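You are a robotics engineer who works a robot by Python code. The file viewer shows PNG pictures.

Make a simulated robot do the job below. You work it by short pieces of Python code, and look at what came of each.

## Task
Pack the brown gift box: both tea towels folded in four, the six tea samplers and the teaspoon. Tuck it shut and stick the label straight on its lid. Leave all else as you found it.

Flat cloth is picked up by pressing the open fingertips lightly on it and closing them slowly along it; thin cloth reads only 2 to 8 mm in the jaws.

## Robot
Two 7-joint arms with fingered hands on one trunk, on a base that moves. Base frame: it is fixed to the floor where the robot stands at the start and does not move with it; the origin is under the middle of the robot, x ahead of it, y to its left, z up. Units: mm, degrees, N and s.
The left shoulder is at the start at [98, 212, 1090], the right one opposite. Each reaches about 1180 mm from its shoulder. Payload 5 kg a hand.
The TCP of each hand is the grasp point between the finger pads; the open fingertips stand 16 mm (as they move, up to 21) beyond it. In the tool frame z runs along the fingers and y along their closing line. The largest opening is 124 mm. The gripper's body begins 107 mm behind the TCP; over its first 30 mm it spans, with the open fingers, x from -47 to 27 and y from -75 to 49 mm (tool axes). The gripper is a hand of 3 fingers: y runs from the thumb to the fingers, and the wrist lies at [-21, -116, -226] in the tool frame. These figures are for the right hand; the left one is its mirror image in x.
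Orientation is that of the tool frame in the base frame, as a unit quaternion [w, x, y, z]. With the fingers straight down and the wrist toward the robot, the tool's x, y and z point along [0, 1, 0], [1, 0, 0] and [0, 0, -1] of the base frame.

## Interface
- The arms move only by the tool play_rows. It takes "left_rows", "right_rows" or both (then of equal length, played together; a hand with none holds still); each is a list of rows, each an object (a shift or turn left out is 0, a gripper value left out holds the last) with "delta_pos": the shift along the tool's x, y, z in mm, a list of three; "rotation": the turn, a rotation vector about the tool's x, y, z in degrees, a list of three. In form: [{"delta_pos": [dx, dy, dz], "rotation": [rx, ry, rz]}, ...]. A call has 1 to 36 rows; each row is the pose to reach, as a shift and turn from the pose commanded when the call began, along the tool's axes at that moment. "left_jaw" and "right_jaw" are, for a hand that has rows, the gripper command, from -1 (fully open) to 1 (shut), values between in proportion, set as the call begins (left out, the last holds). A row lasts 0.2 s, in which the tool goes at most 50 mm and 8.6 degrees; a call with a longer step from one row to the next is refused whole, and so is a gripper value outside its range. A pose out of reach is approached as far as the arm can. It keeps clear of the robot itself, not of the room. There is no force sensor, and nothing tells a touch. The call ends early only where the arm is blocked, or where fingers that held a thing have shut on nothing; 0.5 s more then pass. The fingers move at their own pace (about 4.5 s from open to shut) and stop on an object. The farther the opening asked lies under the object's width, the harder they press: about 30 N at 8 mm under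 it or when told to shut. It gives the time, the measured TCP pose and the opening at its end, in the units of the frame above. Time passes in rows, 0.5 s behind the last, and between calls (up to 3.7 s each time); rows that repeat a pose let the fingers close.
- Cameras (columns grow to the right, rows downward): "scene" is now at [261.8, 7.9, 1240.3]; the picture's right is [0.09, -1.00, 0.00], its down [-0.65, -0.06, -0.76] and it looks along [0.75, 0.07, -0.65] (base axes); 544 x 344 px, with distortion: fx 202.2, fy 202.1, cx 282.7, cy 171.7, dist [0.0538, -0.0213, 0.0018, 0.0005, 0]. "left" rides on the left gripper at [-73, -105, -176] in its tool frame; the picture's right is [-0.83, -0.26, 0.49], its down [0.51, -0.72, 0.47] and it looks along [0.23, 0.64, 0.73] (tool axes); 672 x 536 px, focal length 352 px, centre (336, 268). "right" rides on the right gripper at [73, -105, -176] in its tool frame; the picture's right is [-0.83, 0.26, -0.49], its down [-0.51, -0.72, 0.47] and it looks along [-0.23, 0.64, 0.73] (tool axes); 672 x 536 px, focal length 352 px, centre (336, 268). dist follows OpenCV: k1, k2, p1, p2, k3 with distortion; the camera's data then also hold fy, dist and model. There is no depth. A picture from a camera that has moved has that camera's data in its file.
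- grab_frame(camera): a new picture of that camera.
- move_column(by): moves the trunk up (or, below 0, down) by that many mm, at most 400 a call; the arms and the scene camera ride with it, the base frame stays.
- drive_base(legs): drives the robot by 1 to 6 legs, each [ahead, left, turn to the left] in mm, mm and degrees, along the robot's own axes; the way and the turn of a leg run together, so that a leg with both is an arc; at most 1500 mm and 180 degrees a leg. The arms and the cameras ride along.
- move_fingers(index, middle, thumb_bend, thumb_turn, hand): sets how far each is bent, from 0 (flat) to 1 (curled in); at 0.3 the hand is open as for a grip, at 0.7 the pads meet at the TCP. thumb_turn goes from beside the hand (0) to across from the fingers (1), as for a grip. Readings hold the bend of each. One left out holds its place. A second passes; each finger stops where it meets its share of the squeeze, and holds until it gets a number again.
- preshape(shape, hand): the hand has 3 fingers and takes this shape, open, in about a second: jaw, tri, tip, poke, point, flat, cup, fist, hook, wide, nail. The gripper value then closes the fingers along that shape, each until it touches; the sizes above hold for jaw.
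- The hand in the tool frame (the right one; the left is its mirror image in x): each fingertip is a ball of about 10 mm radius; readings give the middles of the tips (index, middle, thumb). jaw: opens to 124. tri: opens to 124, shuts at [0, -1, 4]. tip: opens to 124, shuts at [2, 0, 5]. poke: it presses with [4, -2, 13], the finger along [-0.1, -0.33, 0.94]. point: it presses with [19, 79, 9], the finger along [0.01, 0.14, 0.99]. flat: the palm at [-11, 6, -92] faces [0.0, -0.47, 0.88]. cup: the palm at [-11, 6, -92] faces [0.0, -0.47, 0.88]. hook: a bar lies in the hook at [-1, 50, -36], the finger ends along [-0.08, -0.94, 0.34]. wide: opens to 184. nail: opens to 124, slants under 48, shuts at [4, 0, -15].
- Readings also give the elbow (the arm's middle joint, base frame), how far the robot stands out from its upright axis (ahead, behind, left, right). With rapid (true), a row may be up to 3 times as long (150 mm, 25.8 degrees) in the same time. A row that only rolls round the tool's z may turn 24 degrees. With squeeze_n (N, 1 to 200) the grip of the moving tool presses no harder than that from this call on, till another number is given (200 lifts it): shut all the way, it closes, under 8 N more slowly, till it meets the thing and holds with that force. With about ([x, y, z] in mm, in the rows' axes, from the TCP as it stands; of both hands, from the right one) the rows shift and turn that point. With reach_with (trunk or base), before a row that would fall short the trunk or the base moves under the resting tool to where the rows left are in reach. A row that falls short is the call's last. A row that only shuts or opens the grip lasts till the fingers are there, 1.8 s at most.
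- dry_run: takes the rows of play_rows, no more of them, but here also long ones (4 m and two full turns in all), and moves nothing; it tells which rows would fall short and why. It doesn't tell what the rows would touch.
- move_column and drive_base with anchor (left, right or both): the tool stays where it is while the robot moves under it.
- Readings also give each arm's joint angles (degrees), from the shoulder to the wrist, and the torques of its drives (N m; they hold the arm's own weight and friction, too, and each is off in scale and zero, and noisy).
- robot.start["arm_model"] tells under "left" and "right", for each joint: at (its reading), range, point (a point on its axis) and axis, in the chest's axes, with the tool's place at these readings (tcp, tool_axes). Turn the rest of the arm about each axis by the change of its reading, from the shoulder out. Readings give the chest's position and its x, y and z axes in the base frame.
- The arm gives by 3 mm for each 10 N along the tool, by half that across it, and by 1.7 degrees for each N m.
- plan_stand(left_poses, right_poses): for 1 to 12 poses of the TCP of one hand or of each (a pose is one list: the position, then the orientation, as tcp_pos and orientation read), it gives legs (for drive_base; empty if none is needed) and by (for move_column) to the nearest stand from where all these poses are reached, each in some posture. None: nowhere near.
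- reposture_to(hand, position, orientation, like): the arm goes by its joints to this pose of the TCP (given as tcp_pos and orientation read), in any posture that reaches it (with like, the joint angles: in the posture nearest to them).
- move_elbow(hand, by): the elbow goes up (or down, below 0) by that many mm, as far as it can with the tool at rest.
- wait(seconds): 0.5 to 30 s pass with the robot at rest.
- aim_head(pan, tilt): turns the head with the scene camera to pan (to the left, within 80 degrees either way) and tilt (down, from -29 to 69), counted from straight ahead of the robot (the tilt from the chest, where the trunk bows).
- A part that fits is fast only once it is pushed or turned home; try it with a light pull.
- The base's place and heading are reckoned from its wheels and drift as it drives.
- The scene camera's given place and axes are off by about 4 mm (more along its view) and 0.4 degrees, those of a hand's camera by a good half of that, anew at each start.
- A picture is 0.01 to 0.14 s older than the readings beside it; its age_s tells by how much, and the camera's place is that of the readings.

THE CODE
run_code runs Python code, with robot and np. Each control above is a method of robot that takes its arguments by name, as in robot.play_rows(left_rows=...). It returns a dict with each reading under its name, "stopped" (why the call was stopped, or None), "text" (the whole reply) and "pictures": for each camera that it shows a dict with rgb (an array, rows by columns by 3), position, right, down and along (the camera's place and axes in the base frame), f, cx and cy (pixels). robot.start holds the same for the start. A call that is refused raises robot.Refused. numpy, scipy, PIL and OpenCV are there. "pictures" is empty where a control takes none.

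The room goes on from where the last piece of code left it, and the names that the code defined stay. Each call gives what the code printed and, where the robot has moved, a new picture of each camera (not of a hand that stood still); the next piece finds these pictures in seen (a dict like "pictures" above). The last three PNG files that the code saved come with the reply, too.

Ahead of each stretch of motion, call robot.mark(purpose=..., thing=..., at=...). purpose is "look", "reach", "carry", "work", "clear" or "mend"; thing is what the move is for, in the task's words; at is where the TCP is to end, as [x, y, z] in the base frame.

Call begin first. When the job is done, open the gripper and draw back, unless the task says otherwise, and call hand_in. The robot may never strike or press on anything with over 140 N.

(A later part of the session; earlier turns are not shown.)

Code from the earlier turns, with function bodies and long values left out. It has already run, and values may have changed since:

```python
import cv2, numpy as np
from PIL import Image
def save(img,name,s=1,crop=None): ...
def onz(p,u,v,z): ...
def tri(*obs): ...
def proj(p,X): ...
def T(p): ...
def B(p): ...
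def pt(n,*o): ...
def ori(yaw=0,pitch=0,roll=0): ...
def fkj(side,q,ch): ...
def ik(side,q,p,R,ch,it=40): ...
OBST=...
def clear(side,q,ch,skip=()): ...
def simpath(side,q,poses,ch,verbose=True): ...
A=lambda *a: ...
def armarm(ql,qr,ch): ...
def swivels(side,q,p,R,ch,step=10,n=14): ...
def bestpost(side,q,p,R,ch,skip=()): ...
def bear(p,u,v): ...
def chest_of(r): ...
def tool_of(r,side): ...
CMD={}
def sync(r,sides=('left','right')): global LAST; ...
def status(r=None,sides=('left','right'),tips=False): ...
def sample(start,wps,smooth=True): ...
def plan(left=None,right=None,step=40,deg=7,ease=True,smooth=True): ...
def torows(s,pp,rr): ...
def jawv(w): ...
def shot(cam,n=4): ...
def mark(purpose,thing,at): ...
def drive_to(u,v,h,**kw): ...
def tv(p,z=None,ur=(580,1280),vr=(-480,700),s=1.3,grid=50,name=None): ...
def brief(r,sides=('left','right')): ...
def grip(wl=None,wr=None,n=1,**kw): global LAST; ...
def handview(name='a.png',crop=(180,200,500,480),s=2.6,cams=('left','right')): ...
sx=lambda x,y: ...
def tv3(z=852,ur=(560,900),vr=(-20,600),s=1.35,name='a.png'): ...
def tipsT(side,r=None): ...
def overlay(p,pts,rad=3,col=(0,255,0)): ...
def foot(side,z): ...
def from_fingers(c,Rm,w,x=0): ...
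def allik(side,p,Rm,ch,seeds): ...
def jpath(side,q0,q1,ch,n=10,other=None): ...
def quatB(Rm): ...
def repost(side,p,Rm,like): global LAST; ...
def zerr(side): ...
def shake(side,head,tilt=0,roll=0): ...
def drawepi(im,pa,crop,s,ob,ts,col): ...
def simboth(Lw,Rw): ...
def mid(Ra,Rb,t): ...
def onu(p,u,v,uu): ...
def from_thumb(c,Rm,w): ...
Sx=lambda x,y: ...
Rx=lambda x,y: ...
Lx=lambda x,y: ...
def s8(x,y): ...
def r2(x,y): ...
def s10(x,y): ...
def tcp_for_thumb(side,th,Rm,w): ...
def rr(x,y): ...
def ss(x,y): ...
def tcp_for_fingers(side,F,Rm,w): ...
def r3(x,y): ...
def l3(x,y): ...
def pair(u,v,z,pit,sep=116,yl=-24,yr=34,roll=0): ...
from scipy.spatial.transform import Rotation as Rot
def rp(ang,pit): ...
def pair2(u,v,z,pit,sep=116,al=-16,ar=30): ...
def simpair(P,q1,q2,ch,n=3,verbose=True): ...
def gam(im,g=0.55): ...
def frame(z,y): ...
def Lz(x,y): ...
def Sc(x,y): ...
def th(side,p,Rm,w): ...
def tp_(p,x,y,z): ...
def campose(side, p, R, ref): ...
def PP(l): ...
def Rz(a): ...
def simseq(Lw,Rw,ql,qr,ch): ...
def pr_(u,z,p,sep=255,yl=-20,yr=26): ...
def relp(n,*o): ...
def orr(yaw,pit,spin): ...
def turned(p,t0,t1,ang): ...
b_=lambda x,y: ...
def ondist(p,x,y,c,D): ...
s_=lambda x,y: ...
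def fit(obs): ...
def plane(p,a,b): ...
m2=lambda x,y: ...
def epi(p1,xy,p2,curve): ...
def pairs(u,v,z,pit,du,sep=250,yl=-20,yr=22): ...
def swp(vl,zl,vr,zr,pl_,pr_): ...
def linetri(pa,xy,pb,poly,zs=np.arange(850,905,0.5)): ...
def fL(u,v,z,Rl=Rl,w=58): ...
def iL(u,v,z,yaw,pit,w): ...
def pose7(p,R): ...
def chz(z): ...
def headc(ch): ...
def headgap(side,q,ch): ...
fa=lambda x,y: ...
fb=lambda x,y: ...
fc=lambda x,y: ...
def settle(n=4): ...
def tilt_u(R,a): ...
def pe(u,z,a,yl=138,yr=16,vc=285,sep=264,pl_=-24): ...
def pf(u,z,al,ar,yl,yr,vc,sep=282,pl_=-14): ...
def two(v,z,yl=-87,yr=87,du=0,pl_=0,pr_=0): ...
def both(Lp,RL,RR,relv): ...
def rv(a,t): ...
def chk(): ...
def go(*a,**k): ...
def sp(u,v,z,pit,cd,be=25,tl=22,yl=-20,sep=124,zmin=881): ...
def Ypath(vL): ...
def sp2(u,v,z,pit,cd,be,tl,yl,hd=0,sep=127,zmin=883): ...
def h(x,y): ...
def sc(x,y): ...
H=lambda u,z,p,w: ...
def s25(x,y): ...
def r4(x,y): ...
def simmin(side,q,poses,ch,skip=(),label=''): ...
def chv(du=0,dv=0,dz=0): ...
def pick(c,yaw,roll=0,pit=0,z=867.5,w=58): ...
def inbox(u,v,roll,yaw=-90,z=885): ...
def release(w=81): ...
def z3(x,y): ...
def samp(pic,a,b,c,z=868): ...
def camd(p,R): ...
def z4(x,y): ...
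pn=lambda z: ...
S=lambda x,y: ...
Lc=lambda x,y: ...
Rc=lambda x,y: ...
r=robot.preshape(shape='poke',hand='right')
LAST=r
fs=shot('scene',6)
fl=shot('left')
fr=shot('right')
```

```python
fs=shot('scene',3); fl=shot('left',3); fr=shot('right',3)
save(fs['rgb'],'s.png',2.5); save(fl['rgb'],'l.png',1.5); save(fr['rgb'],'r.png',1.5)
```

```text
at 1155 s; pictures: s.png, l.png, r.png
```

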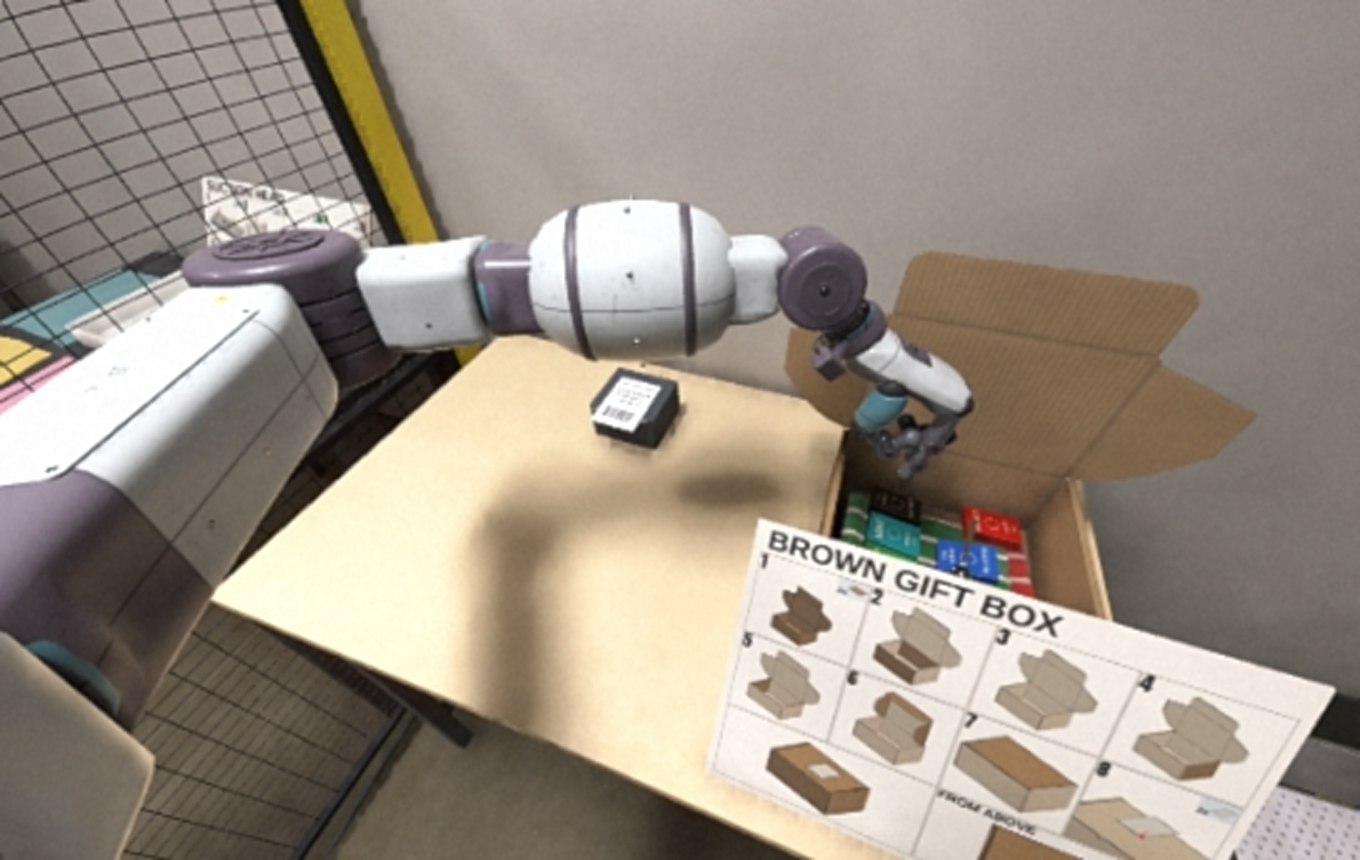

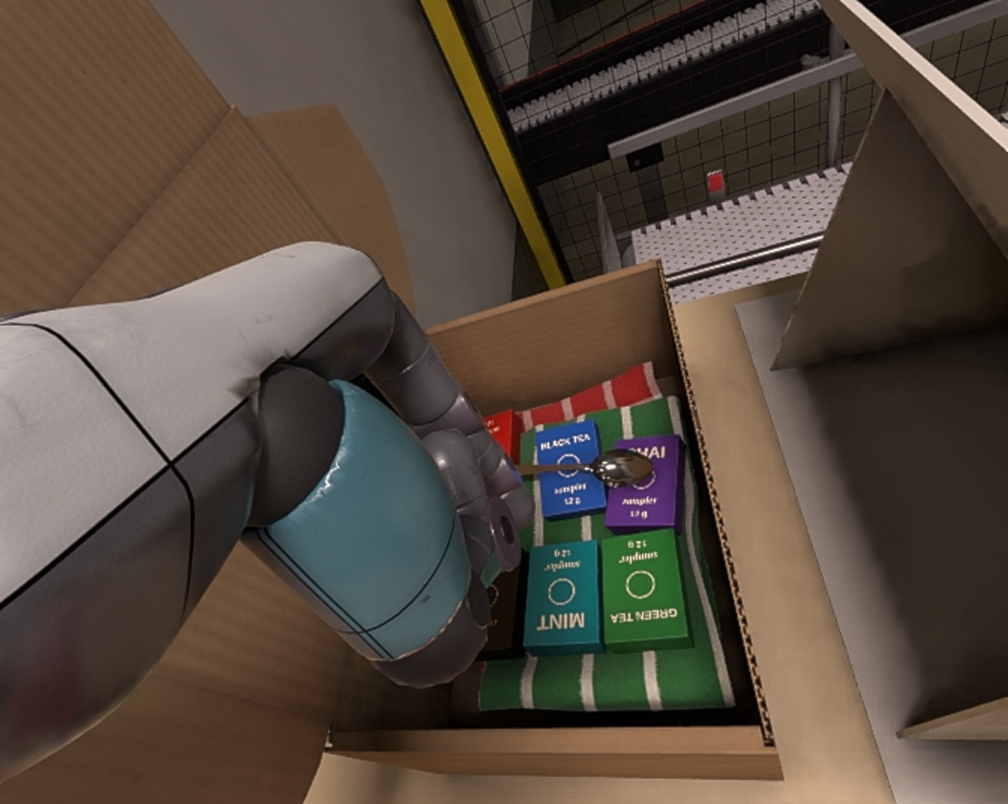

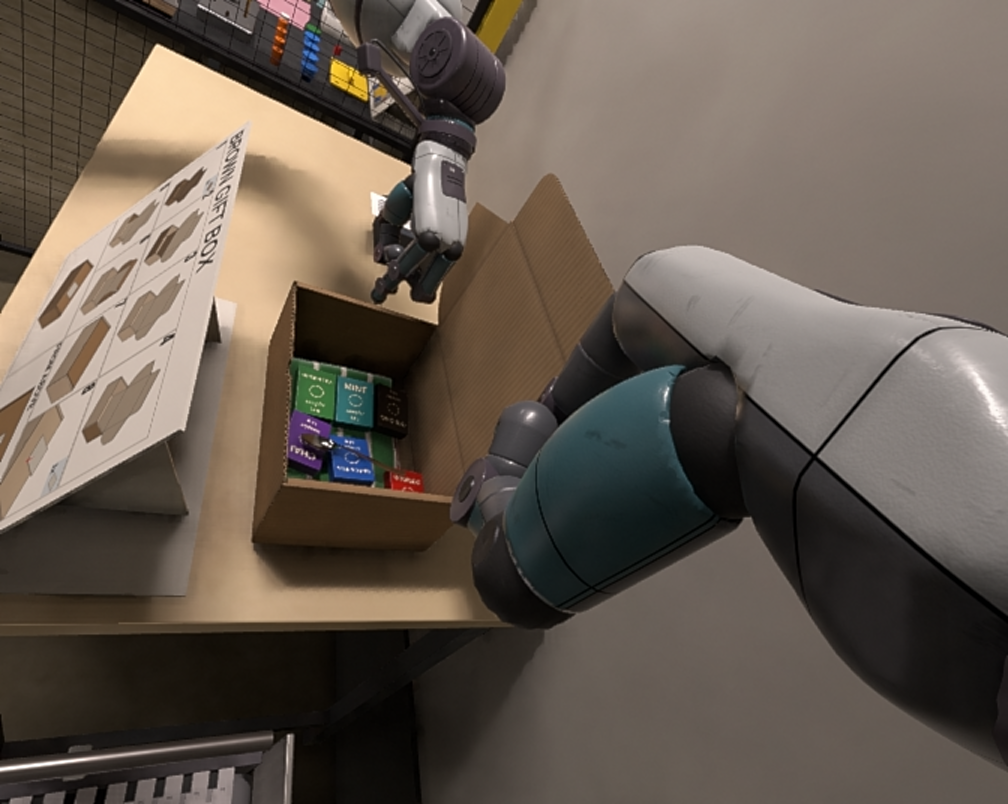

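```python
print(OBST)
status(LAST,tips=True)
save(fs['rgb'],'s.png',6,(280,200,544,344))
```

```text
{'sign': (array([ 710., -260.,  986.]), array([[ 0.5,  0. , -0.9],
       [ 0. ,  1. ,  0. ],
       [ 0.9,  0. ,  0.5]]), array([152.2, 212. ,   4. ])), 'fence': (array([500., 780., 750.]), array([[1., 0., 0.],
       [0., 1., 0.],
       [0., 0., 1.]]), array([1500,   55,  770])), 'wall': (array([1340.,    0., 1000.]), array([[1., 0., 0.],
       [0., 1., 0.],
       [0., 0., 1.]]), array([  50, 2000, 1500])), 'table': (array([930.,  80., 835.]), array([[1., 0., 0.],
       [0., 1., 0.],
       [0., 0., 1.]]), array([325, 570,  15])), 'disp': (array([1088.,  239.,  890.]), array([[1., 0., 0.],
       [0., 1., 0.],
       [0., 0., 1.]]), array([65, 58, 42])), 'lid': (array([1080., -247., 1055.]), array([[1., 0., 0.],
       [0., 1., 0.],
       [0., 0., 1.]]), array([  4, 140, 205])), 'flaps': (array([1079., -247., 1075.]), array([[1., 0., 0.],
       [0., 1., 0.],
       [0., 0., 1.]]), array([  4, 250,  95])), 'bfront': (array([ 876., -249.,  912.]), array([[1., 0., 0.],
       [0., 1., 0.],
       [0., 0., 1.]]), array([  2, 150,  63])), 'bleft': (array([ 976., -104.,  912.]), array([[1., 0., 0.],
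       [0., 1., 0.],
       [0., 0., 1.]]), array([102,   5,  63])), 'bright': (array([ 976., -394.,  912.]), array([[1., 0., 0.],
       [0., 1., 0.],
       [0., 0., 1.]]), array([102,   5,  63])), 'conv': (array([ 300., -800.,  390.]), array([[1., 0., 0.],
       [0., 1., 0.],
       [0., 0., 1.]]), array([1000.,  220.,  390.])), 'legL': (array([648., 617., 415.]), array([[1., 0., 0.],
       [0., 1., 0.],
       [0., 0., 1.]]), array([ 18.,  18., 415.])), 'floor': (array([  0.,   0., -50.]), array([[1., 0., 0.],
       [0., 1., 0.],
       [0., 0., 1.]]), array([3000., 3000.,   50.])), 'post': (array([ 596., -560.,  650.]), array([[1., 0., 0.],
       [0., 1., 0.],
       [0., 0., 1.]]), array([ 25.,  45., 160.]))}
t 1154.8 stopped None base [381.6, -41.9, 21.0] chest [ 381.9 -114.3 1344.1]
left tcp [ 954.6 -170.  1050. ] err [-0.4 -0.   0. ] [ 0.1  0.1 -0.2] w 0.0 elb [ 758.6  363.  1263.9] q [ 96.  28. -87. 105.  94. -51.  -7.] {'flaps': (65, 'palm'), 'lid': (66, 'palm'), 'sign': (117, 'cam')}
   tips [[-4.7, 1.2, 4.4], [13.7, -3.9, -56.3], [-7.9, -4.1, -49.6]] bend [0.71, 0.93, 1.0, 1.0] tau [37.11, 0.99, 17.85, 1.88, 0.12, 0.74, 0.05]
right tcp [ 902.9 -581.2 1267.1] err [ 0.4 -0.7 -0.2] [0. 0. 0.] w 0.0 elb [ 458.6 -795.4 1283.1] q [ 144.  104. -105.  107.  125.  -82.  -46.] {'flaps': (228, 'knuckle'), 'lid': (236, 'knuckle'), 'sign': (256, 'knuckle')}
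   tips [[3.8, 1.1, 3.5], [-13.0, -3.7, -52.0], [20.2, 1.0, -42.6]] bend [0.71, 0.91, 1.0, 0.85] tau [8.97, -21.85, 17.2, -0.62, 1.34, 0.3, 0.2]
at 1155 s; pictures: s.png
```

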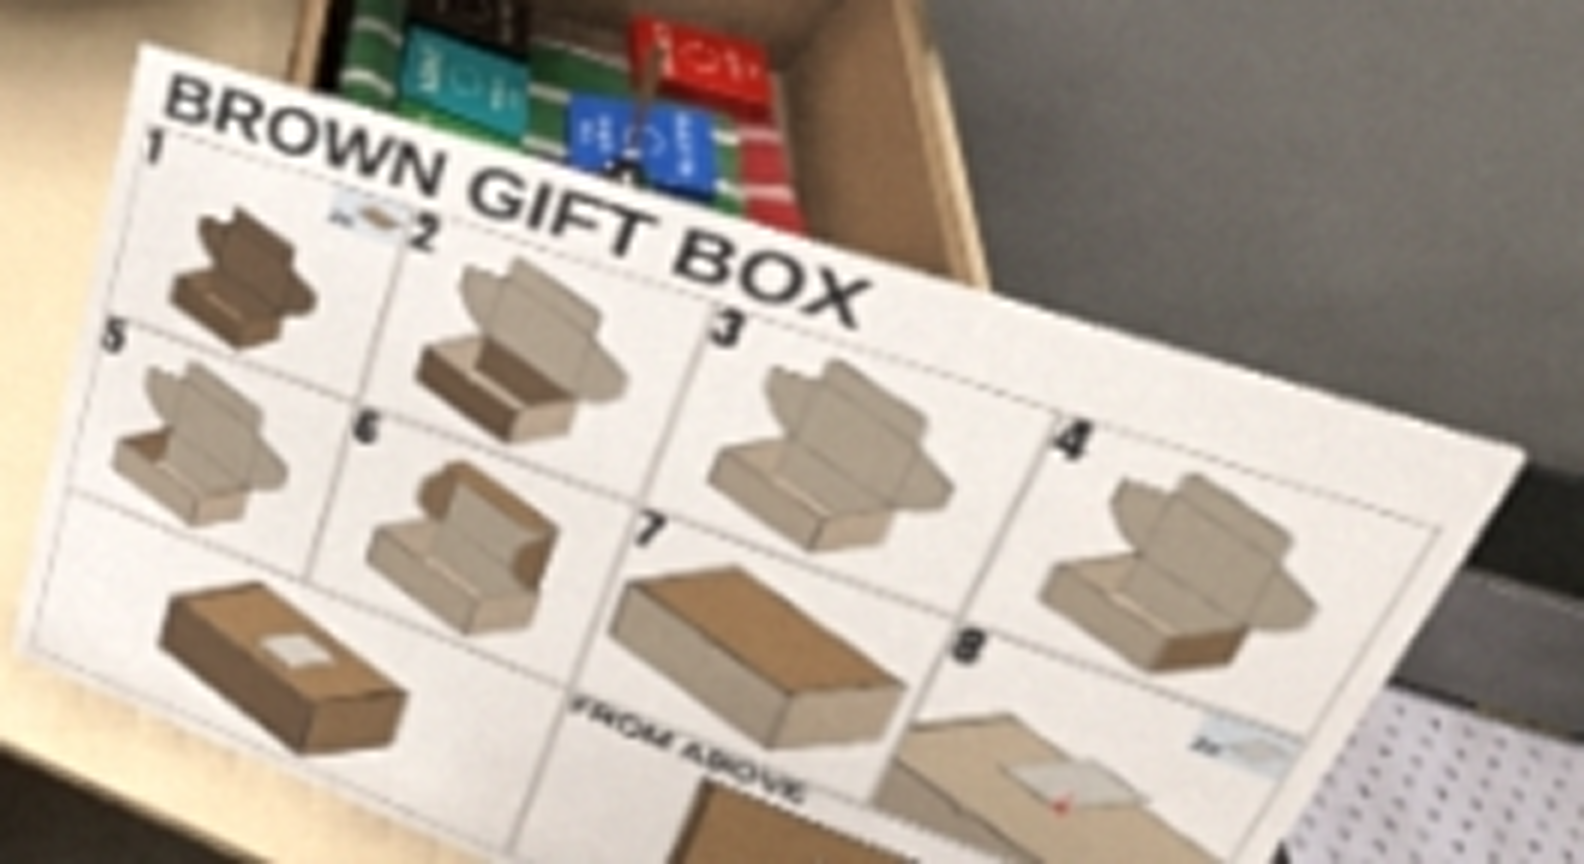

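```python
p,R=tool_of(LAST,'left')
def drawpts(pic,P,s,crop,name):
    x0,y0,x1,y1=crop
    im=cv2.resize(gam(pic['rgb'],0.8)[y0:y1,x0:x1].copy() if False else pic['rgb'][y0:y1,x0:x1].copy(),None,fx=s,fy=s,interpolation=cv2.INTER_CUBIC)
    for i,X in enumerate(P):
        q=proj(pic,B(X))[0]; c=(int((q[0]+0.5-x0)*s),int((q[1]+0.5-y0)*s))
        cv2.circle(im,c,4,(255,255,0),1); cv2.putText(im,str(i),(c[0]+5,c[1]-5),0,0.5,(255,255,0),1)
    Image.fromarray(im).save(name)
P=list(tipsT('left'))+[p+R@A(0,40,-90),p+R@A(0,0,-159),p+R@A(21,-116,-226)]
drawpts(fr,P,5,(210,20,370,220),'r.png'); drawpts(fs,P,9,(310,90,410,200),'s.png')
```

```text
at 1155 s; pictures: r.png, s.png
```

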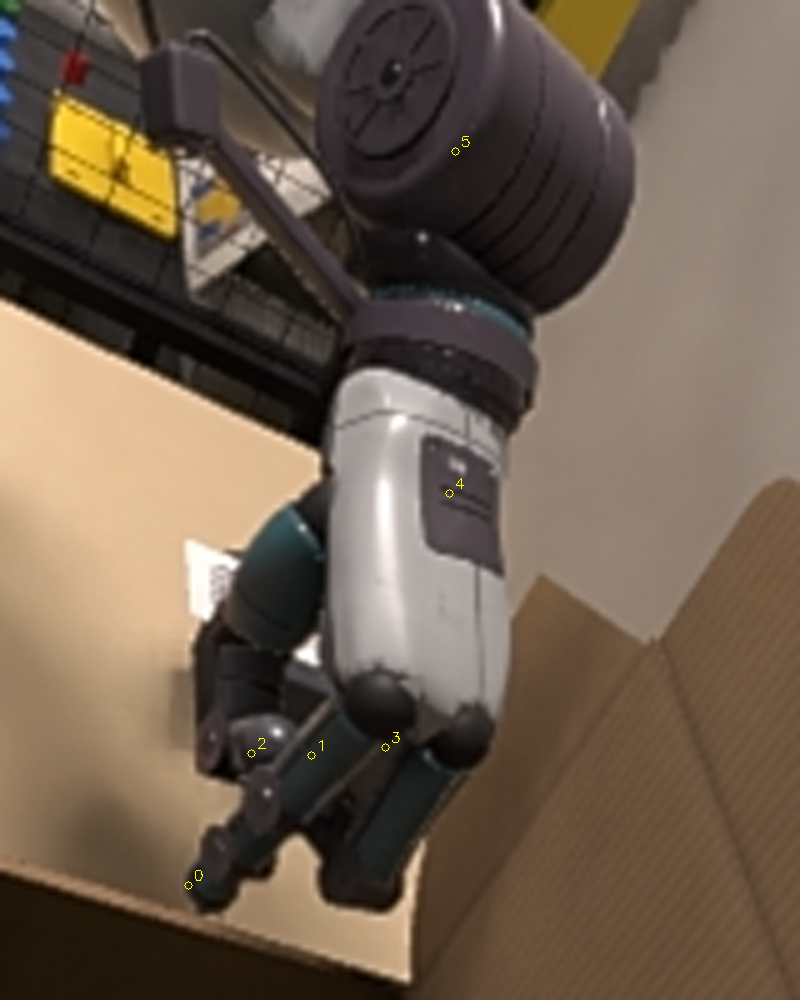

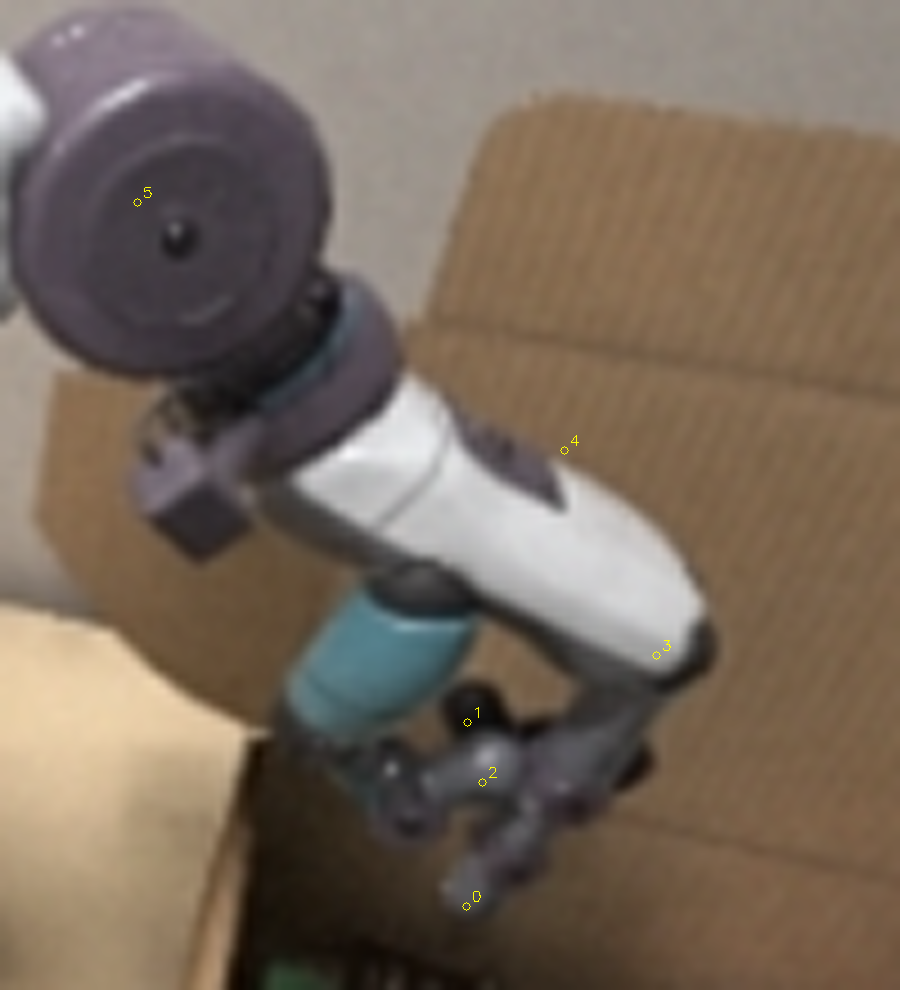

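```python
def tl(a,b,n):
    X,e=tri((fr,a[0]/5+210-.5,a[1]/5+20-.5),(fs,b[0]/9+310-.5,b[1]/9+90-.5)); print(n,np.round(R.T@(T(X)-p)),e)
tl((212,885),(470,885),'tip')
tl((232,845),(520,845),'dip')
tl((280,800),(585,785),'pip')
tl((380,705),(680,650),'mcp')
tl((365,880),(625,760),'midpip')
tl((265,745),(490,765),'thumbtip')
tl((220,745),(405,800),'thumbip')
tl((255,610),(320,725),'thumbmcp')
```

```text
tip [2. 3. 1.] [0.3, 0.3]
dip [ -7.  12. -23.] [0.3, 0.3]
pip [-11.  24. -51.] [0.6, 0.6]
mcp [ -12.   40. -102.] [1.4, 1.4]
midpip [ 16.  47. -42.] [3.3, 3.3]
thumbtip [ -6.  -2. -55.] [0.0, 0.0]
thumbip [ -4. -24. -39.] [1.0, 1.0]
thumbmcp [ -2. -54. -74.] [3.9, 3.9]
at 1155 s; pictures: none, as the robot has not moved
```

```python
from scipy.spatial import cKDTree
HM=[((-4,1,4),10,'tip'),((-5.5,6.5,-9),10.5,'d0'),((-7,12,-21),11,'dip'),((-9,18,-36),11,'d1'),((-11,24,-50),12,'pip'),((-11,32,-75),12,'p1'),((-12,40,-100),13,'mcp'),
    ((22,40,-100),13,'mmcp'),((19,41,-70),12,'m1'),((16,42,-42),12,'mpip'),((15,16,-33),11,'mdip'),((14,-4,-56),10,'mtip'),
    ((-7,-4,-50),10,'ttip'),((-18,0,-44),10,'ttip2'),((-4,-26,-39),12,'tip_'),((-8,-40,-52),13,'t1'),((-2,-54,-68),16,'tmcp'),((0,-48,-100),22,'tb'),
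    ((5,15,-118),28,'palm'),((8,-20,-140),30,'palm'),((12,-55,-165),35,'palm'),((17,-85,-195),36,'palm'),((21,-116,-226),52,'wrist'),((-73,-105,-185),25,'cam')]
HMP=np.array([x[0] for x in HM],float); HMR=np.array([x[1] for x in HM],float); HMN=[x[2] for x in HM]
def hpts(side,p,R): return p+(HMP*[1 if side=='left' else -1,1,1])@R.T
def tipp(side,X,R): return np.array(X,float)-R@(HMP[0]*[1 if side=='left' else -1,1,1])
HU,HZ,LL,VL,VR=1081.5,976.,197.,-115.,-385.
def lidf(phi):
    a=np.radians(phi); return A(-np.cos(a),0,np.sin(a)),A(np.sin(a),0,np.cos(a))   # along lid, outer normal
def lidpt(phi,s,v,n=0):
    e,nn=lidf(phi); return A(HU,v,HZ)+e*s+nn*n
def tuckpt(phi,thh,rho,v,n=0):
    e,nn=lidf(phi-thh); return lidpt(phi,LL,v)+e*rho+nn*n
def flappt(side,phi,al,s,r,n=0):
    sg=1 if side=='left' else -1; e,nn=lidf(phi); a=np.radians(al); o=A(0,sg,0)
    return lidpt(phi,s,VL if sg>0 else VR)+(o*np.cos(a)-nn*np.sin(a))*r+(nn*np.cos(a)+o*np.sin(a))*n
FLP=np.array([(3,0),(12,40),(32,75),(81,113),(150,113),(196,0)],np.float32)
FLG=[(s,r) for s in range(0,200,6) for r in list(range(0,113,6))+[113] if cv2.pointPolygonTest(FLP,(float(s),float(r)),False)>=0]
def P_lid(phi): return np.array([lidpt(phi,s,v) for s in np.linspace(0,LL,28) for v in np.linspace(VR,VL,36)])
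def P_tuck(phi,thh): return np.array([tuckpt(phi,thh,r,v) for r in np.linspace(0,81,13) for v in np.linspace(VR+4,VL-3,36)])
def P_flap(side,phi,al): return np.array([flappt(side,phi,al,s,r) for s,r in FLG])
P_card=np.array([A(633,v,855)+(A(784,v,1117)-A(633,v,855))*t for v in np.linspace(-468,-48,43) for t in np.linspace(0.4,1,20)])
P_box=np.array([A(u,v,974) for u in np.linspace(875,1081,30) for v in (-100,-109,-386,-397)]+[A(876,v,974) for v in np.linspace(-397,-100,40)])
def hclr(side,p,R,tree,skip=()):
    d=tree.query(hpts(side,p,R))[0]-HMR-2
    for i,n in enumerate(HMN):
        if n in skip: d[i]=999
    i=d.argmin(); return round(d[i]),HMN[i]
t_card=cKDTree(P_card); t_box=cKDTree(P_box)
t_flat=cKDTree(np.vstack([P_lid(90),P_flap('left',90,0),P_flap('right',90,0)]))
t_sweep=cKDTree(np.vstack([P_tuck(90,t) for t in range(0,145,8)]))
qL=np.array(LAST['left_joint angles']); qR=np.array(LAST['right_joint angles']); ch=chest_of(LAST)
res=[]
for zz in (1105,1125):
  for yaw in range(-80,-19,10):
    for pit in range(20,81,10):
      for rol in range(-10,51,10):
        Rm=ori(yaw,pit,rol); p=tipp('left',(1069,-132,zz),Rm)
        c=[hclr('left',p,Rm,t_flat,('tip','d0','dip')),hclr('left',p,Rm,t_sweep,('tip','d0','dip')),hclr('left',p,Rm,t_card)]
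        ang=np.degrees(Rot.from_matrix(Rm@CMD['left'][1].T).magnitude())
        if c[0][0]>10 and c[1][0]>10 and c[2][0]>60: res.append((round(ang),zz,yaw,pit,rol,c))
res.sort(key=lambda x:x[0])
for x in res[:14]: print(x)
```

```text
at 1155 s; pictures: none, as the robot has not moved
```

```python
res=[]
for zz in (1075,1090,1105,1125):
  for yaw in range(-90,-9,10):
    for pit in range(20,91,10):
      for rol in range(-10,61,10):
        Rm=ori(yaw,pit,rol); p=tipp('left',(1069,-130,zz),Rm)
        c=[hclr('left',p,Rm,t_flat,('tip','d0','dip')),hclr('left',p,Rm,t_sweep,('tip','d0','dip')),hclr('left',p,Rm,t_card)]
        ang=np.degrees(Rot.from_matrix(Rm@CMD['left'][1].T).magnitude())
        res.append((min(c[0][0],c[1][0],c[2][0]-40),round(ang),zz,yaw,pit,rol,c))
for zz in (1075,1090,1105,1125):
    rr=[x for x in res if x[2]==zz]; rr.sort(key=lambda x:-x[0]+x[1]*0.15)
    for x in rr[:6]: print(x)
```

```text
(9, 90, 1075, -90, 90, 40, [(9, 'mdip'), (10, 'd1'), (144, 'cam')])
(9, 90, 1075, -80, 90, 30, [(9, 'mdip'), (10, 'd1'), (144, 'cam')])
(9, 90, 1075, -70, 90, 20, [(9, 'mdip'), (10, 'd1'), (144, 'cam')])
(9, 90, 1075, -60, 90, 10, [(9, 'mdip'), (10, 'd1'), (144, 'cam')])
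(9, 90, 1075, -50, 90, 0, [(9, 'mdip'), (10, 'd1'), (144, 'cam')])
(9, 90, 1075, -40, 90, -10, [(9, 'mdip'), (10, 'd1'), (144, 'cam')])
(2, 79, 1090, -90, 80, 30, [(2, 'mdip'), (5, 'd1'), (152, 'cam')])
(0, 69, 1090, -80, 70, 20, [(0, 'mdip'), (0, 'd1'), (137, 'cam')])
(3, 90, 1090, -90, 90, 40, [(9, 'mdip'), (3, 'd1'), (136, 'cam')])
(3, 90, 1090, -80, 90, 30, [(9, 'mdip'), (3, 'd1'), (136, 'cam')])
(3, 90, 1090, -70, 90, 20, [(9, 'mdip'), (3, 'd1'), (136, 'cam')])
(3, 90, 1090, -60, 90, 10, [(9, 'mdip'), (3, 'd1'), (136, 'cam')])
(2, 79, 1105, -90, 80, 30, [(2, 'mdip'), (4, 'd1'), (145, 'cam')])
(3, 90, 1105, -90, 90, 40, [(9, 'mdip'), (3, 'd1'), (129, 'cam')])
(3, 90, 1105, -80, 90, 30, [(9, 'mdip'), (3, 'd1'), (129, 'cam')])
(3, 90, 1105, -70, 90, 20, [(9, 'mdip'), (3, 'd1'), (129, 'cam')])
(3, 90, 1105, -60, 90, 10, [(9, 'mdip'), (3, 'd1'), (129, 'cam')])
(3, 90, 1105, -50, 90, 0, [(9, 'mdip'), (3, 'd1'), (129, 'cam')])
(2, 79, 1125, -90, 80, 30, [(2, 'mdip'), (4, 'd1'), (136, 'cam')])
(3, 90, 1125, -90, 90, 40, [(9, 'mdip'), (3, 'd1'), (119, 'cam')])
(3, 90, 1125, -80, 90, 30, [(9, 'mdip'), (3, 'd1'), (119, 'cam')])
(3, 90, 1125, -70, 90, 20, [(9, 'mdip'), (3, 'd1'), (119, 'cam')])
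(3, 90, 1125, -60, 90, 10, [(9, 'mdip'), (3, 'd1'), (119, 'cam')])
(3, 90, 1125, -50, 90, 0, [(9, 'mdip'), (3, 'd1'), (119, 'cam')])
at 1155 s; pictures: none, as the robot has not moved
```

```python
t_sw110=cKDTree(np.vstack([P_tuck(90,t) for t in range(0,111,5)]))
t_sw135=cKDTree(np.vstack([P_tuck(90,t) for t in range(0,136,5)]))
res=[]
for zz in (1065,1075,1085):
  for yaw in range(-90,-9,10):
    for pit in range(20,71,5):
      for rol in range(-10,61,10):
        Rm=ori(yaw,pit,rol); p=tipp('left',(1069,-130,zz),Rm)
        c=[hclr('left',p,Rm,t_flat,('tip','d0','dip')),hclr('left',p,Rm,t_sw110),hclr('left',p,Rm,t_card),hclr('left',p,Rm,t_sw135)]
        ang=np.degrees(Rot.from_matrix(Rm@CMD['left'][1].T).magnitude())
        res.append((min(c[0][0],c[1][0],c[2][0]-40,c[3][0]+8,14),round(ang),zz,yaw,pit,rol,c))
for zz in (1065,1075,1085):
    rr=[x for x in res if x[2]==zz]; rr.sort(key=lambda x:-x[0]+x[1]*0.3)
    for x in rr[:6]:
        Rm=ori(*x[3:6]); q,e=ik('left',qL,tipp('left',(1069,-130,zz),Rm),Rm,ch,80); print(x,np.round(q).astype(int),round(e))
```

```text
(14, 79, 1065, -90, 70, 50, [(16, 'mdip'), (27, 'p1'), (121, 'cam'), (7, 'pip')]) [ 50  32 -58 102  37  19  -7] 0
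(12, 77, 1065, -80, 70, 40, [(15, 'mdip'), (24, 'p1'), (111, 'cam'), (4, 'pip')]) [ 48  31 -54 104  33  14  -3] 0
(9, 68, 1065, -90, 60, 40, [(9, 'mdip'), (20, 'p1'), (127, 'cam'), (2, 'pip')]) [ 76  39 -86 101  54  22  -8] 0
(11, 76, 1065, -90, 65, 50, [(16, 'mdip'), (23, 'p1'), (118, 'cam'), (3, 'mpip')]) [ 52  33 -59 104  36  14  -7] 0
(7, 64, 1065, -90, 55, 40, [(9, 'mdip'), (14, 'mcp'), (123, 'cam'), (-1, 'pip')]) [ 104   35 -121  103   85   39  -26] 0
(9, 71, 1065, -90, 65, 40, [(9, 'mdip'), (25, 'p1'), (131, 'cam'), (5, 'pip')]) [ 63  37 -70 100  31  21  10] 0
(9, 75, 1075, -90, 70, 40, [(9, 'mdip'), (23, 'mpip'), (130, 'cam'), (3, 'pip')]) [ 64  37 -72  99  40  26   4] 0
(7, 69, 1075, -80, 65, 30, [(7, 'mdip'), (17, 'p1'), (115, 'cam'), (-1, 'pip')]) [  88   39 -102  102   76   34  -18] 0
(7, 71, 1075, -90, 65, 40, [(9, 'mdip'), (18, 'mpip'), (126, 'cam'), (-1, 'pip')]) [ 66  38 -73 101  38  21   5] 0
(2, 56, 1075, -90, 50, 30, [(2, 'mdip'), (7, 'p1'), (134, 'cam'), (-6, 'pip')]) [ 61  33 -55 100 123 -26 -85] 0
(7, 73, 1075, -80, 70, 30, [(7, 'mdip'), (23, 'p1'), (121, 'cam'), (3, 'pip')]) [ 69  38 -79 100  53  26  -4] 0
(4, 63, 1075, -70, 60, 20, [(4, 'mpip'), (10, 'p1'), (98, 'cam'), (-4, 'pip')]) [ 77  40 -84 105  71  15 -16] 0
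(9, 75, 1085, -90, 70, 40, [(9, 'mdip'), (15, 'mpip'), (125, 'cam'), (1, 'pip')]) [ 66  37 -74 100  44  26   2] 0
(6, 69, 1085, -80, 65, 30, [(7, 'mdip'), (11, 'mpip'), (110, 'cam'), (-2, 'pip')]) [  92   38 -105  103   80   35  -19] 0
(7, 73, 1085, -80, 70, 30, [(7, 'mdip'), (16, 'mpip'), (116, 'cam'), (1, 'pip')]) [ 77  39 -89 101  65  31 -11] 0
(5, 67, 1085, -70, 65, 20, [(5, 'mpip'), (12, 'p1'), (100, 'cam'), (-2, 'pip')]) [ 81  40 -91 104  75  25 -16] 0
(6, 71, 1085, -90, 65, 40, [(9, 'mdip'), (10, 'mpip'), (122, 'cam'), (-2, 'pip')]) [ 73  39 -82 101  52  24  -5] 0
(6, 72, 1085, -70, 70, 20, [(6, 'mdip'), (17, 'mpip'), (108, 'cam'), (1, 'pip')]) [ 84  39 -98 102  77  35 -15] 0
at 1155 s; pictures: none, as the robot has not moved
```

```python
t_sw80=cKDTree(np.vstack([P_tuck(90,t) for t in range(0,81,5)]))
def simq(side,q,poses,ch):
    q=np.array(q,float); m6=999; trav=np.zeros(7); em=0
    for p,R in poses:
        p0,R0,_,_=fkj(side,q,ch); w=Rot.from_matrix(R@R0.T).as_rotvec()
        n=int(max(np.linalg.norm(p-p0)/40,np.degrees(np.linalg.norm(w))/8))+1
        for i in range(1,n+1):
            q2,e=ik(side,q,p0+(p-p0)*i/n,Rot.from_rotvec(w*i/n).as_matrix()@R0,ch); em=max(em,e); trav+=abs(q2-q); q=q2; m6=min(m6,abs(q[5]))
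    return q,round(m6),round(trav.sum()),round(em)
res=[]
for zz in (1140,):
  for yaw in range(-90,41,10):
    for pit in range(10,81,10):
      for rol in range(-60,61,10):
        Rm=ori(yaw,pit,rol); p=tipp('left',(1069,-130,zz),Rm)
        c=[hclr('left',p,Rm,t_flat,('tip','d0')),hclr('left',p,Rm,t_sw80),hclr('left',p,Rm,t_card)]
        if c[0][0]>=7 and c[1][0]>=7 and c[2][0]>50:
            q,m6,tr,em=simq('left',qL,[(p,Rm)],ch)
            res.append((tr,m6,em,yaw,pit,rol,c,np.round(q).astype(int)))
res.sort(key=lambda x:x[0]); print(len(res))
for x in res[:25]: print(x)
```

```text
8
(315, 2, 0, 0, 80, -40, [(13, 'mdip'), (7, 'pip'), (67, 'cam')], array([ 37,  19, -38, 108,  25,   8,  13]))
(318, 2, 0, 10, 80, -50, [(13, 'mdip'), (8, 'd1'), (68, 'cam')], array([ 37,  19, -38, 107,  26,   9,  12]))
(320, 1, 0, 20, 80, -60, [(13, 'mdip'), (9, 'd1'), (70, 'cam')], array([ 36,  18, -38, 107,  27,  11,  11]))
(368, 6, 0, -50, 80, 0, [(7, 'mdip'), (8, 'd1'), (89, 'cam')], array([ 36,  12, -26, 103, 121, -26, -87]))
(369, 7, 0, -60, 80, 10, [(7, 'mdip'), (8, 'd1'), (92, 'cam')], array([ 36,  12, -26, 103, 122, -27, -89]))
(370, 8, 0, -70, 80, 20, [(8, 'mdip'), (8, 'd1'), (96, 'cam')], array([ 36,  12, -26, 103, 123, -28, -92]))
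(374, 10, 0, -80, 80, 30, [(8, 'mdip'), (8, 'd1'), (101, 'cam')], array([ 36,  12, -25, 102, 125, -29, -95]))
(379, 10, 0, -90, 80, 40, [(9, 'mdip'), (9, 'd1'), (106, 'cam')], array([ 36,  11, -25, 101, 126, -31, -98]))
at 1155 s; pictures: none, as the robot has not moved
```

```python
t_sw100=cKDTree(np.vstack([P_tuck(90,t) for t in range(0,101,5)]))
t_lid=cKDTree(P_lid(90)); t_lf=cKDTree(P_flap('left',90,0))
for yaw,pit,rol in [(-72,4,0),(-72,15,0),(-65,15,0),(-65,20,5),(-60,20,0),(-72,20,8),(-60,10,0),(-55,15,-5),(-50,20,-5)]:
    Rm=ori(yaw,pit,rol); H=hpts('left',A(0,0,0),Rm); um=H[:,0]+HMR
    o=np.argsort(-um)[:5]
    i=HMN.index('mmcp'); p=A(1079-HMR[i],-138,1120)-H[i]
    print((yaw,pit,rol),np.round(p),[(HMN[j],round(um[j]-um[i]),np.round(H[j]+p)[1:].tolist()) for j in o],hclr('left',p,Rm,t_lf),hclr('left',p,Rm,t_sw100),hclr('left',p,Rm,t_sw135),hclr('left',p,Rm,t_box))
print()
def arcT(thh,Rm,rho=60,v=-320,gap=0): return (tipp('right',tuckpt(90,thh,rho,v,12+gap),Rm),Rm)
for yaw,pit,rol in [(65,19,0),(50,19,0),(65,25,0),(80,19,0)]:
    Rm=ori(yaw,pit,rol)
    path=[(A(1085,-490,1255),Rm),(tipp('right',(1112,-400,1238),Rm),Rm),arcT(0,Rm,gap=8)]+[arcT(t,Rm) for t in (30,60,90,130)]
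    print((yaw,pit,rol),[hclr('right',*arcT(t,Rm),cKDTree(np.vstack([P_tuck(90,t),P_lid(90)])),('tip','d0')) for t in (0,30,60,90,130)])
    simmin('right',qR,path,ch,skip=('lid','flaps'))
```

```text
(-72, 4, 0) [1035. -113. 1017.] [('mmcp', 0, [-138.0, 1120.0]), ('m1', -3, [-142.0, 1090.0]), ('mpip', -5, [-146.0, 1062.0]), ('palm', -9, [-118.0, 1136.0]), ('wrist', -13, [18.0, 1235.0])] (10, 'palm') (-1, 'palm') (-28, 'palm') (28, 'tip')
(-72, 15, 0) [1041. -133. 1013.] [('mmcp', 0, [-138.0, 1120.0]), ('m1', -1, [-147.0, 1091.0]), ('mpip', -1, [-156.0, 1064.0]), ('palm', -10, [-116.0, 1131.0]), ('mdip', -10, [-135.0, 1049.0])] (11, 'palm') (4, 'palm') (-27, 'palm') (32, 'tip')
(-65, 15, 0) [1041. -136. 1013.] [('mpip', 1, [-156.0, 1064.0]), ('mmcp', 0, [-138.0, 1120.0]), ('m1', 0, [-147.0, 1091.0]), ('mdip', -11, [-136.0, 1049.0]), ('palm', -13, [-119.0, 1131.0])] (13, 'mmcp') (4, 'palm') (-29, 'palm') (35, 'tip')
(-65, 20, 5) [1053. -141. 1011.] [('mpip', 7, [-158.0, 1066.0]), ('m1', 3, [-148.0, 1092.0]), ('mmcp', 0, [-138.0, 1120.0]), ('mdip', -3, [-139.0, 1048.0]), ('palm', -14, [-119.0, 1127.0])] (13, 'mmcp') (8, 'palm') (-26, 'palm') (37, 'tip')
(-60, 20, 0) [1045. -146. 1012.] [('mpip', 5, [-160.0, 1066.0]), ('m1', 2, [-149.0, 1092.0]), ('mmcp', 0, [-138.0, 1120.0]), ('mdip', -8, [-142.0, 1049.0]), ('palm', -15, [-121.0, 1128.0])] (13, 'mmcp') (6, 'palm') (-26, 'palm') (42, 'tip')
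(-72, 20, 8) [1058. -138. 1010.] [('mpip', 8, [-158.0, 1066.0]), ('m1', 4, [-148.0, 1092.0]), ('mdip', 0, [-138.0, 1049.0]), ('mmcp', 0, [-138.0, 1120.0]), ('palm', -12, [-117.0, 1126.0])] (13, 'mmcp') (9, 'palm') (-26, 'palm') (34, 'tip')
(-60, 10, 0) [1036. -130. 1015.] [('mmcp', 0, [-138.0, 1120.0]), ('mpip', 0, [-151.0, 1063.0]), ('m1', -1, [-145.0, 1091.0]), ('palm', -14, [-122.0, 1133.0]), ('mdip', -14, [-131.0, 1050.0])] (13, 'mmcp') (1, 'palm') (-26, 'palm') (32, 'tip')
(-55, 15, -5) [1033. -145. 1015.] [('mmcp', 0, [-138.0, 1120.0]), ('mpip', 0, [-158.0, 1065.0]), ('m1', -1, [-148.0, 1092.0]), ('palm', -14, [-123.0, 1132.0]), ('mdip', -16, [-140.0, 1050.0])] (13, 'mmcp') (3, 'palm') (-26, 'palm') (43, 'tip')
(-50, 20, -5) [1040. -154. 1015.] [('mpip', 4, [-162.0, 1067.0]), ('m1', 2, [-150.0, 1093.0]), ('mmcp', 0, [-138.0, 1120.0]), ('mdip', -12, [-146.0, 1050.0]), ('palm', -16, [-125.0, 1130.0])] (13, 'mmcp') (3, 'palm') (-26, 'palm') (50, 'tip')

(65, 19, 0) [(-2, 'tip_'), (6, 'tip_'), (19, 'tip_'), (26, 'dip'), (18, 'mdip')]
 [1085 -490 1255] err 0 q [ 138   82 -115   92  138  -60  -56] elb [ 600 -769 1376] {}
 [1115 -404 1241] err 0 q [ 135   76 -116   95  139  -51  -53] elb [ 647 -746 1399] {}
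 [1104 -324 1236] err 0 q [ 136   72 -118  101  135  -43  -45] elb [ 670 -732 1413] {}
 [1065 -324 1234] err 0 q [ 138   76 -119  108  131  -42  -41] elb [ 641 -749 1402] {}
 [1038 -324 1217] err 0 q [ 139   79 -120  112  128  -41  -39] elb [ 622 -759 1389] {}
 [1024 -324 1188] err 0 q [ 137   81 -122  114  126  -39  -40] elb [ 612 -764 1379] {}
 [1030 -324 1147] err 0 q [ 134   80 -123  113  128  -35  -44] elb [ 620 -762 1374] {}
(50, 19, 0) [(0, 'dip'), (6, 'tip_'), (18, 'tip_'), (26, 'dip'), (19, 'mdip')]
 [1085 -490 1255] err 0 q [ 139   87 -114  101  123  -50  -36] elb [ 569 -781 1358] {}
 [1114 -404 1241] err 0 q [ 137   80 -116  103  119  -41  -28] elb [ 619 -761 1386] {}
 [1103 -324 1236] err 0 q [ 138   75 -118  109  111  -35  -15] elb [ 648 -745 1406] {}
 [1064 -324 1234] err 0 q [ 140   79 -119  115  106  -36  -10] elb [ 620 -759 1392] {}
 [1037 -324 1217] err 0 q [ 140   82 -120  119  102  -36   -8] elb [ 601 -768 1378] {}
 [1023 -324 1188] err 0 q [ 139   84 -121  122   99  -33   -7] elb [ 591 -773 1367] {}
 [1029 -324 1147] err 0 q [ 135   83 -124  121   97  -29   -8] elb [ 598 -771 1365] {}
(65, 25, 0) [(-5, 'tip_'), (2, 'tip_'), (14, 'tip_'), (26, 'tip_'), (19, 'mdip')]
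 [1085 -490 1255] err 0 q [ 138   84 -117   92  145  -57  -62] elb [ 589 -774 1368] {}
 [1115 -404 1241] err 0 q [ 135   77 -118   95  146  -47  -60] elb [ 635 -753 1391] {}
 [1104 -324 1236] err 0 q [ 136   74 -120  102  143  -38  -53] elb [ 658 -740 1405] {}
 [1064 -324 1234] err 0 q [ 139   78 -121  108  138  -38  -49] elb [ 628 -756 1393] {}
 [1038 -324 1217] err 0 q [ 139   81 -122  112  135  -36  -47] elb [ 608 -766 1379] {}
 [1024 -324 1188] err 0 q [ 138   83 -124  115  134  -34  -49] elb [ 598 -771 1368] {}
 [1030 -324 1147] err 0 q [ 133   82 -125  114  137  -31  -55] elb [ 607 -767 1365] {}
(80, 19, 0) [(-2, 'tip_'), (10, 'tip_'), (22, 'dip'), (26, 'dip'), (17, 'mdip')]
 [1085 -490 1255] err 0 q [ 136   77 -116   83  148  -72  -72] elb [ 639 -751 1395] {}
 [1116 -403 1241] err 0 q [ 133   70 -116   86  150  -63  -70] elb [ 683 -724 1411] {}
 [1105 -323 1236] err 0 q [ 133   67 -117   93  149  -55  -65] elb [ 701 -711 1421] {}
 [1065 -323 1234] err 0 q [ 135   72 -118   99  146  -53  -62] elb [ 672 -731 1413] {}
 [1039 -323 1217] err 0 q [ 135   75 -119  104  144  -52  -61] elb [ 653 -743 1401] {}
 [1025 -323 1188] err 0 q [ 134   76 -120  107  143  -49  -62] elb [ 644 -749 1391] {}
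 [1031 -323 1147] err 0 q [ 130   76 -121  106  144  -47  -66] elb [ 652 -746 1384] {}
at 1155 s; pictures: none, as the robot has not moved
```

```python
RLs=ori(-68,10,0); H=hpts('left',A(0,0,0),RLs); i=HMN.index('mmcp'); pLs=A(1079-HMR[i],-138,1118)-H[i]; print(pLs)
RRt=ori(55,13,0)
def arcT(thh,Rm=None,rho=63,v=-315,gap=0,phi=90):
    Rm=RRt if Rm is None else Rm
    return (tipp('right',tuckpt(phi,thh,rho,v,12+gap),Rm),Rm)
Lp=[(A(985,-152,1036),mid(CMD['left'][1],RLs,0.4)),(A(1015,-134,1022),mid(CMD['left'][1],RLs,0.8)),(pLs-A(6,0,0),RLs)]
Rp=[(A(1060,-500,1258),mid(CMD['right'][1],RRt,0.5)),(tipp('right',(1116,-405,1241),RRt),RRt),arcT(0,gap=10)]
simpair(list(zip(Lp,Rp)),qL,qR,ch)
out,N=plan(Lp,Rp,40,7,True,True)
t_all=cKDTree(np.vstack([P_lid(90),P_tuck(90,0),P_flap('left',90,0),P_flap('right',90,0)]))
print(N,[hclr('right',p,R.as_matrix(),t_all) for p,R in zip(*out['right'])],[hclr('left',p,R.as_matrix(),t_all)[0] for p,R in zip(*out['left'])])
fs_open=fs; fr_open=fr; fl_open=fl
mark('reach','lid of the gift box (tuck flap)',Rp[-1][0])
go(left=Lp,right=Rp)
fs=shot('scene',3); fl=shot('left',3); fr=shot('right',3)
save(fs['rgb'],'s.png',2.5); save(fl['rgb'],'l.png',1.5); save(fr['rgb'],'r.png',1.5)
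```

```text
[1037.4 -125.8 1012.6]
[1022. -326. 1147.] err 0 gap 344 L [ 94  30 -87 104  91 -47 -10] R [ 140   85 -113   97  127  -63  -44] {'flaps': (42, 'lknuckle'), 'lid': (43, 'lknuckle')}
[1067. -271. 1133.] err 0 gap 297 L [ 93  32 -87 102  88 -44 -12] R [ 137   76 -115   98  123  -49  -33] {'flaps': (17, 'lknuckle'), 'lid': (18, 'lknuckle')}
[1069. -222. 1126.] err 0 gap 238 L [ 92  32 -87 101  87 -42 -13] R [ 137   71 -117  105  116  -42  -21] {'flaps': (3, 'lknuckle'), 'lid': (4, 'lknuckle')}
11 [(210, 'mpip'), (180, 'mpip'), (151, 'mpip'), (125, 'mpip'), (103, 'mpip'), (78, 'dip'), (50, 'dip'), (30, 'd0'), (18, 'tip_'), (6, 'tip_'), (4, 'tip_')] [66, 62, 57, 51, 45, 37, 28, 20, 14, 9, 7]
t 1157.5 stopped None base [381.7, -41.8, 21.0] chest [ 381.6 -114.1 1344.9]
left tcp [1031.1 -125.3 1012.5] err [-0.2  0.5 -0.1] [-0.1  0.1 -0. ] w 0.0 elb [ 736.6  385.  1238.2] q [ 92.  32. -87. 100.  87. -42. -14.] {'flaps': (3, 'knuckle'), 'lid': (4, 'knuckle'), 'bleft': (95, 'thumb')}
right tcp [1105.7 -318.8 1239.4] err [ 0.   0.1 -0.3] [-0.1  0.1 -0.2] w 0.0 elb [ 673.4 -727.9 1422.3] q [ 137.   71. -116.  105.  116.  -43.  -20.] {'lid': (29, 'thumb'), 'flaps': (118, 'thumb'), 'wall': (145, 'knuckle')}
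at 1157 s; pictures: scene, right, left, s.png, l.png, r.png
```

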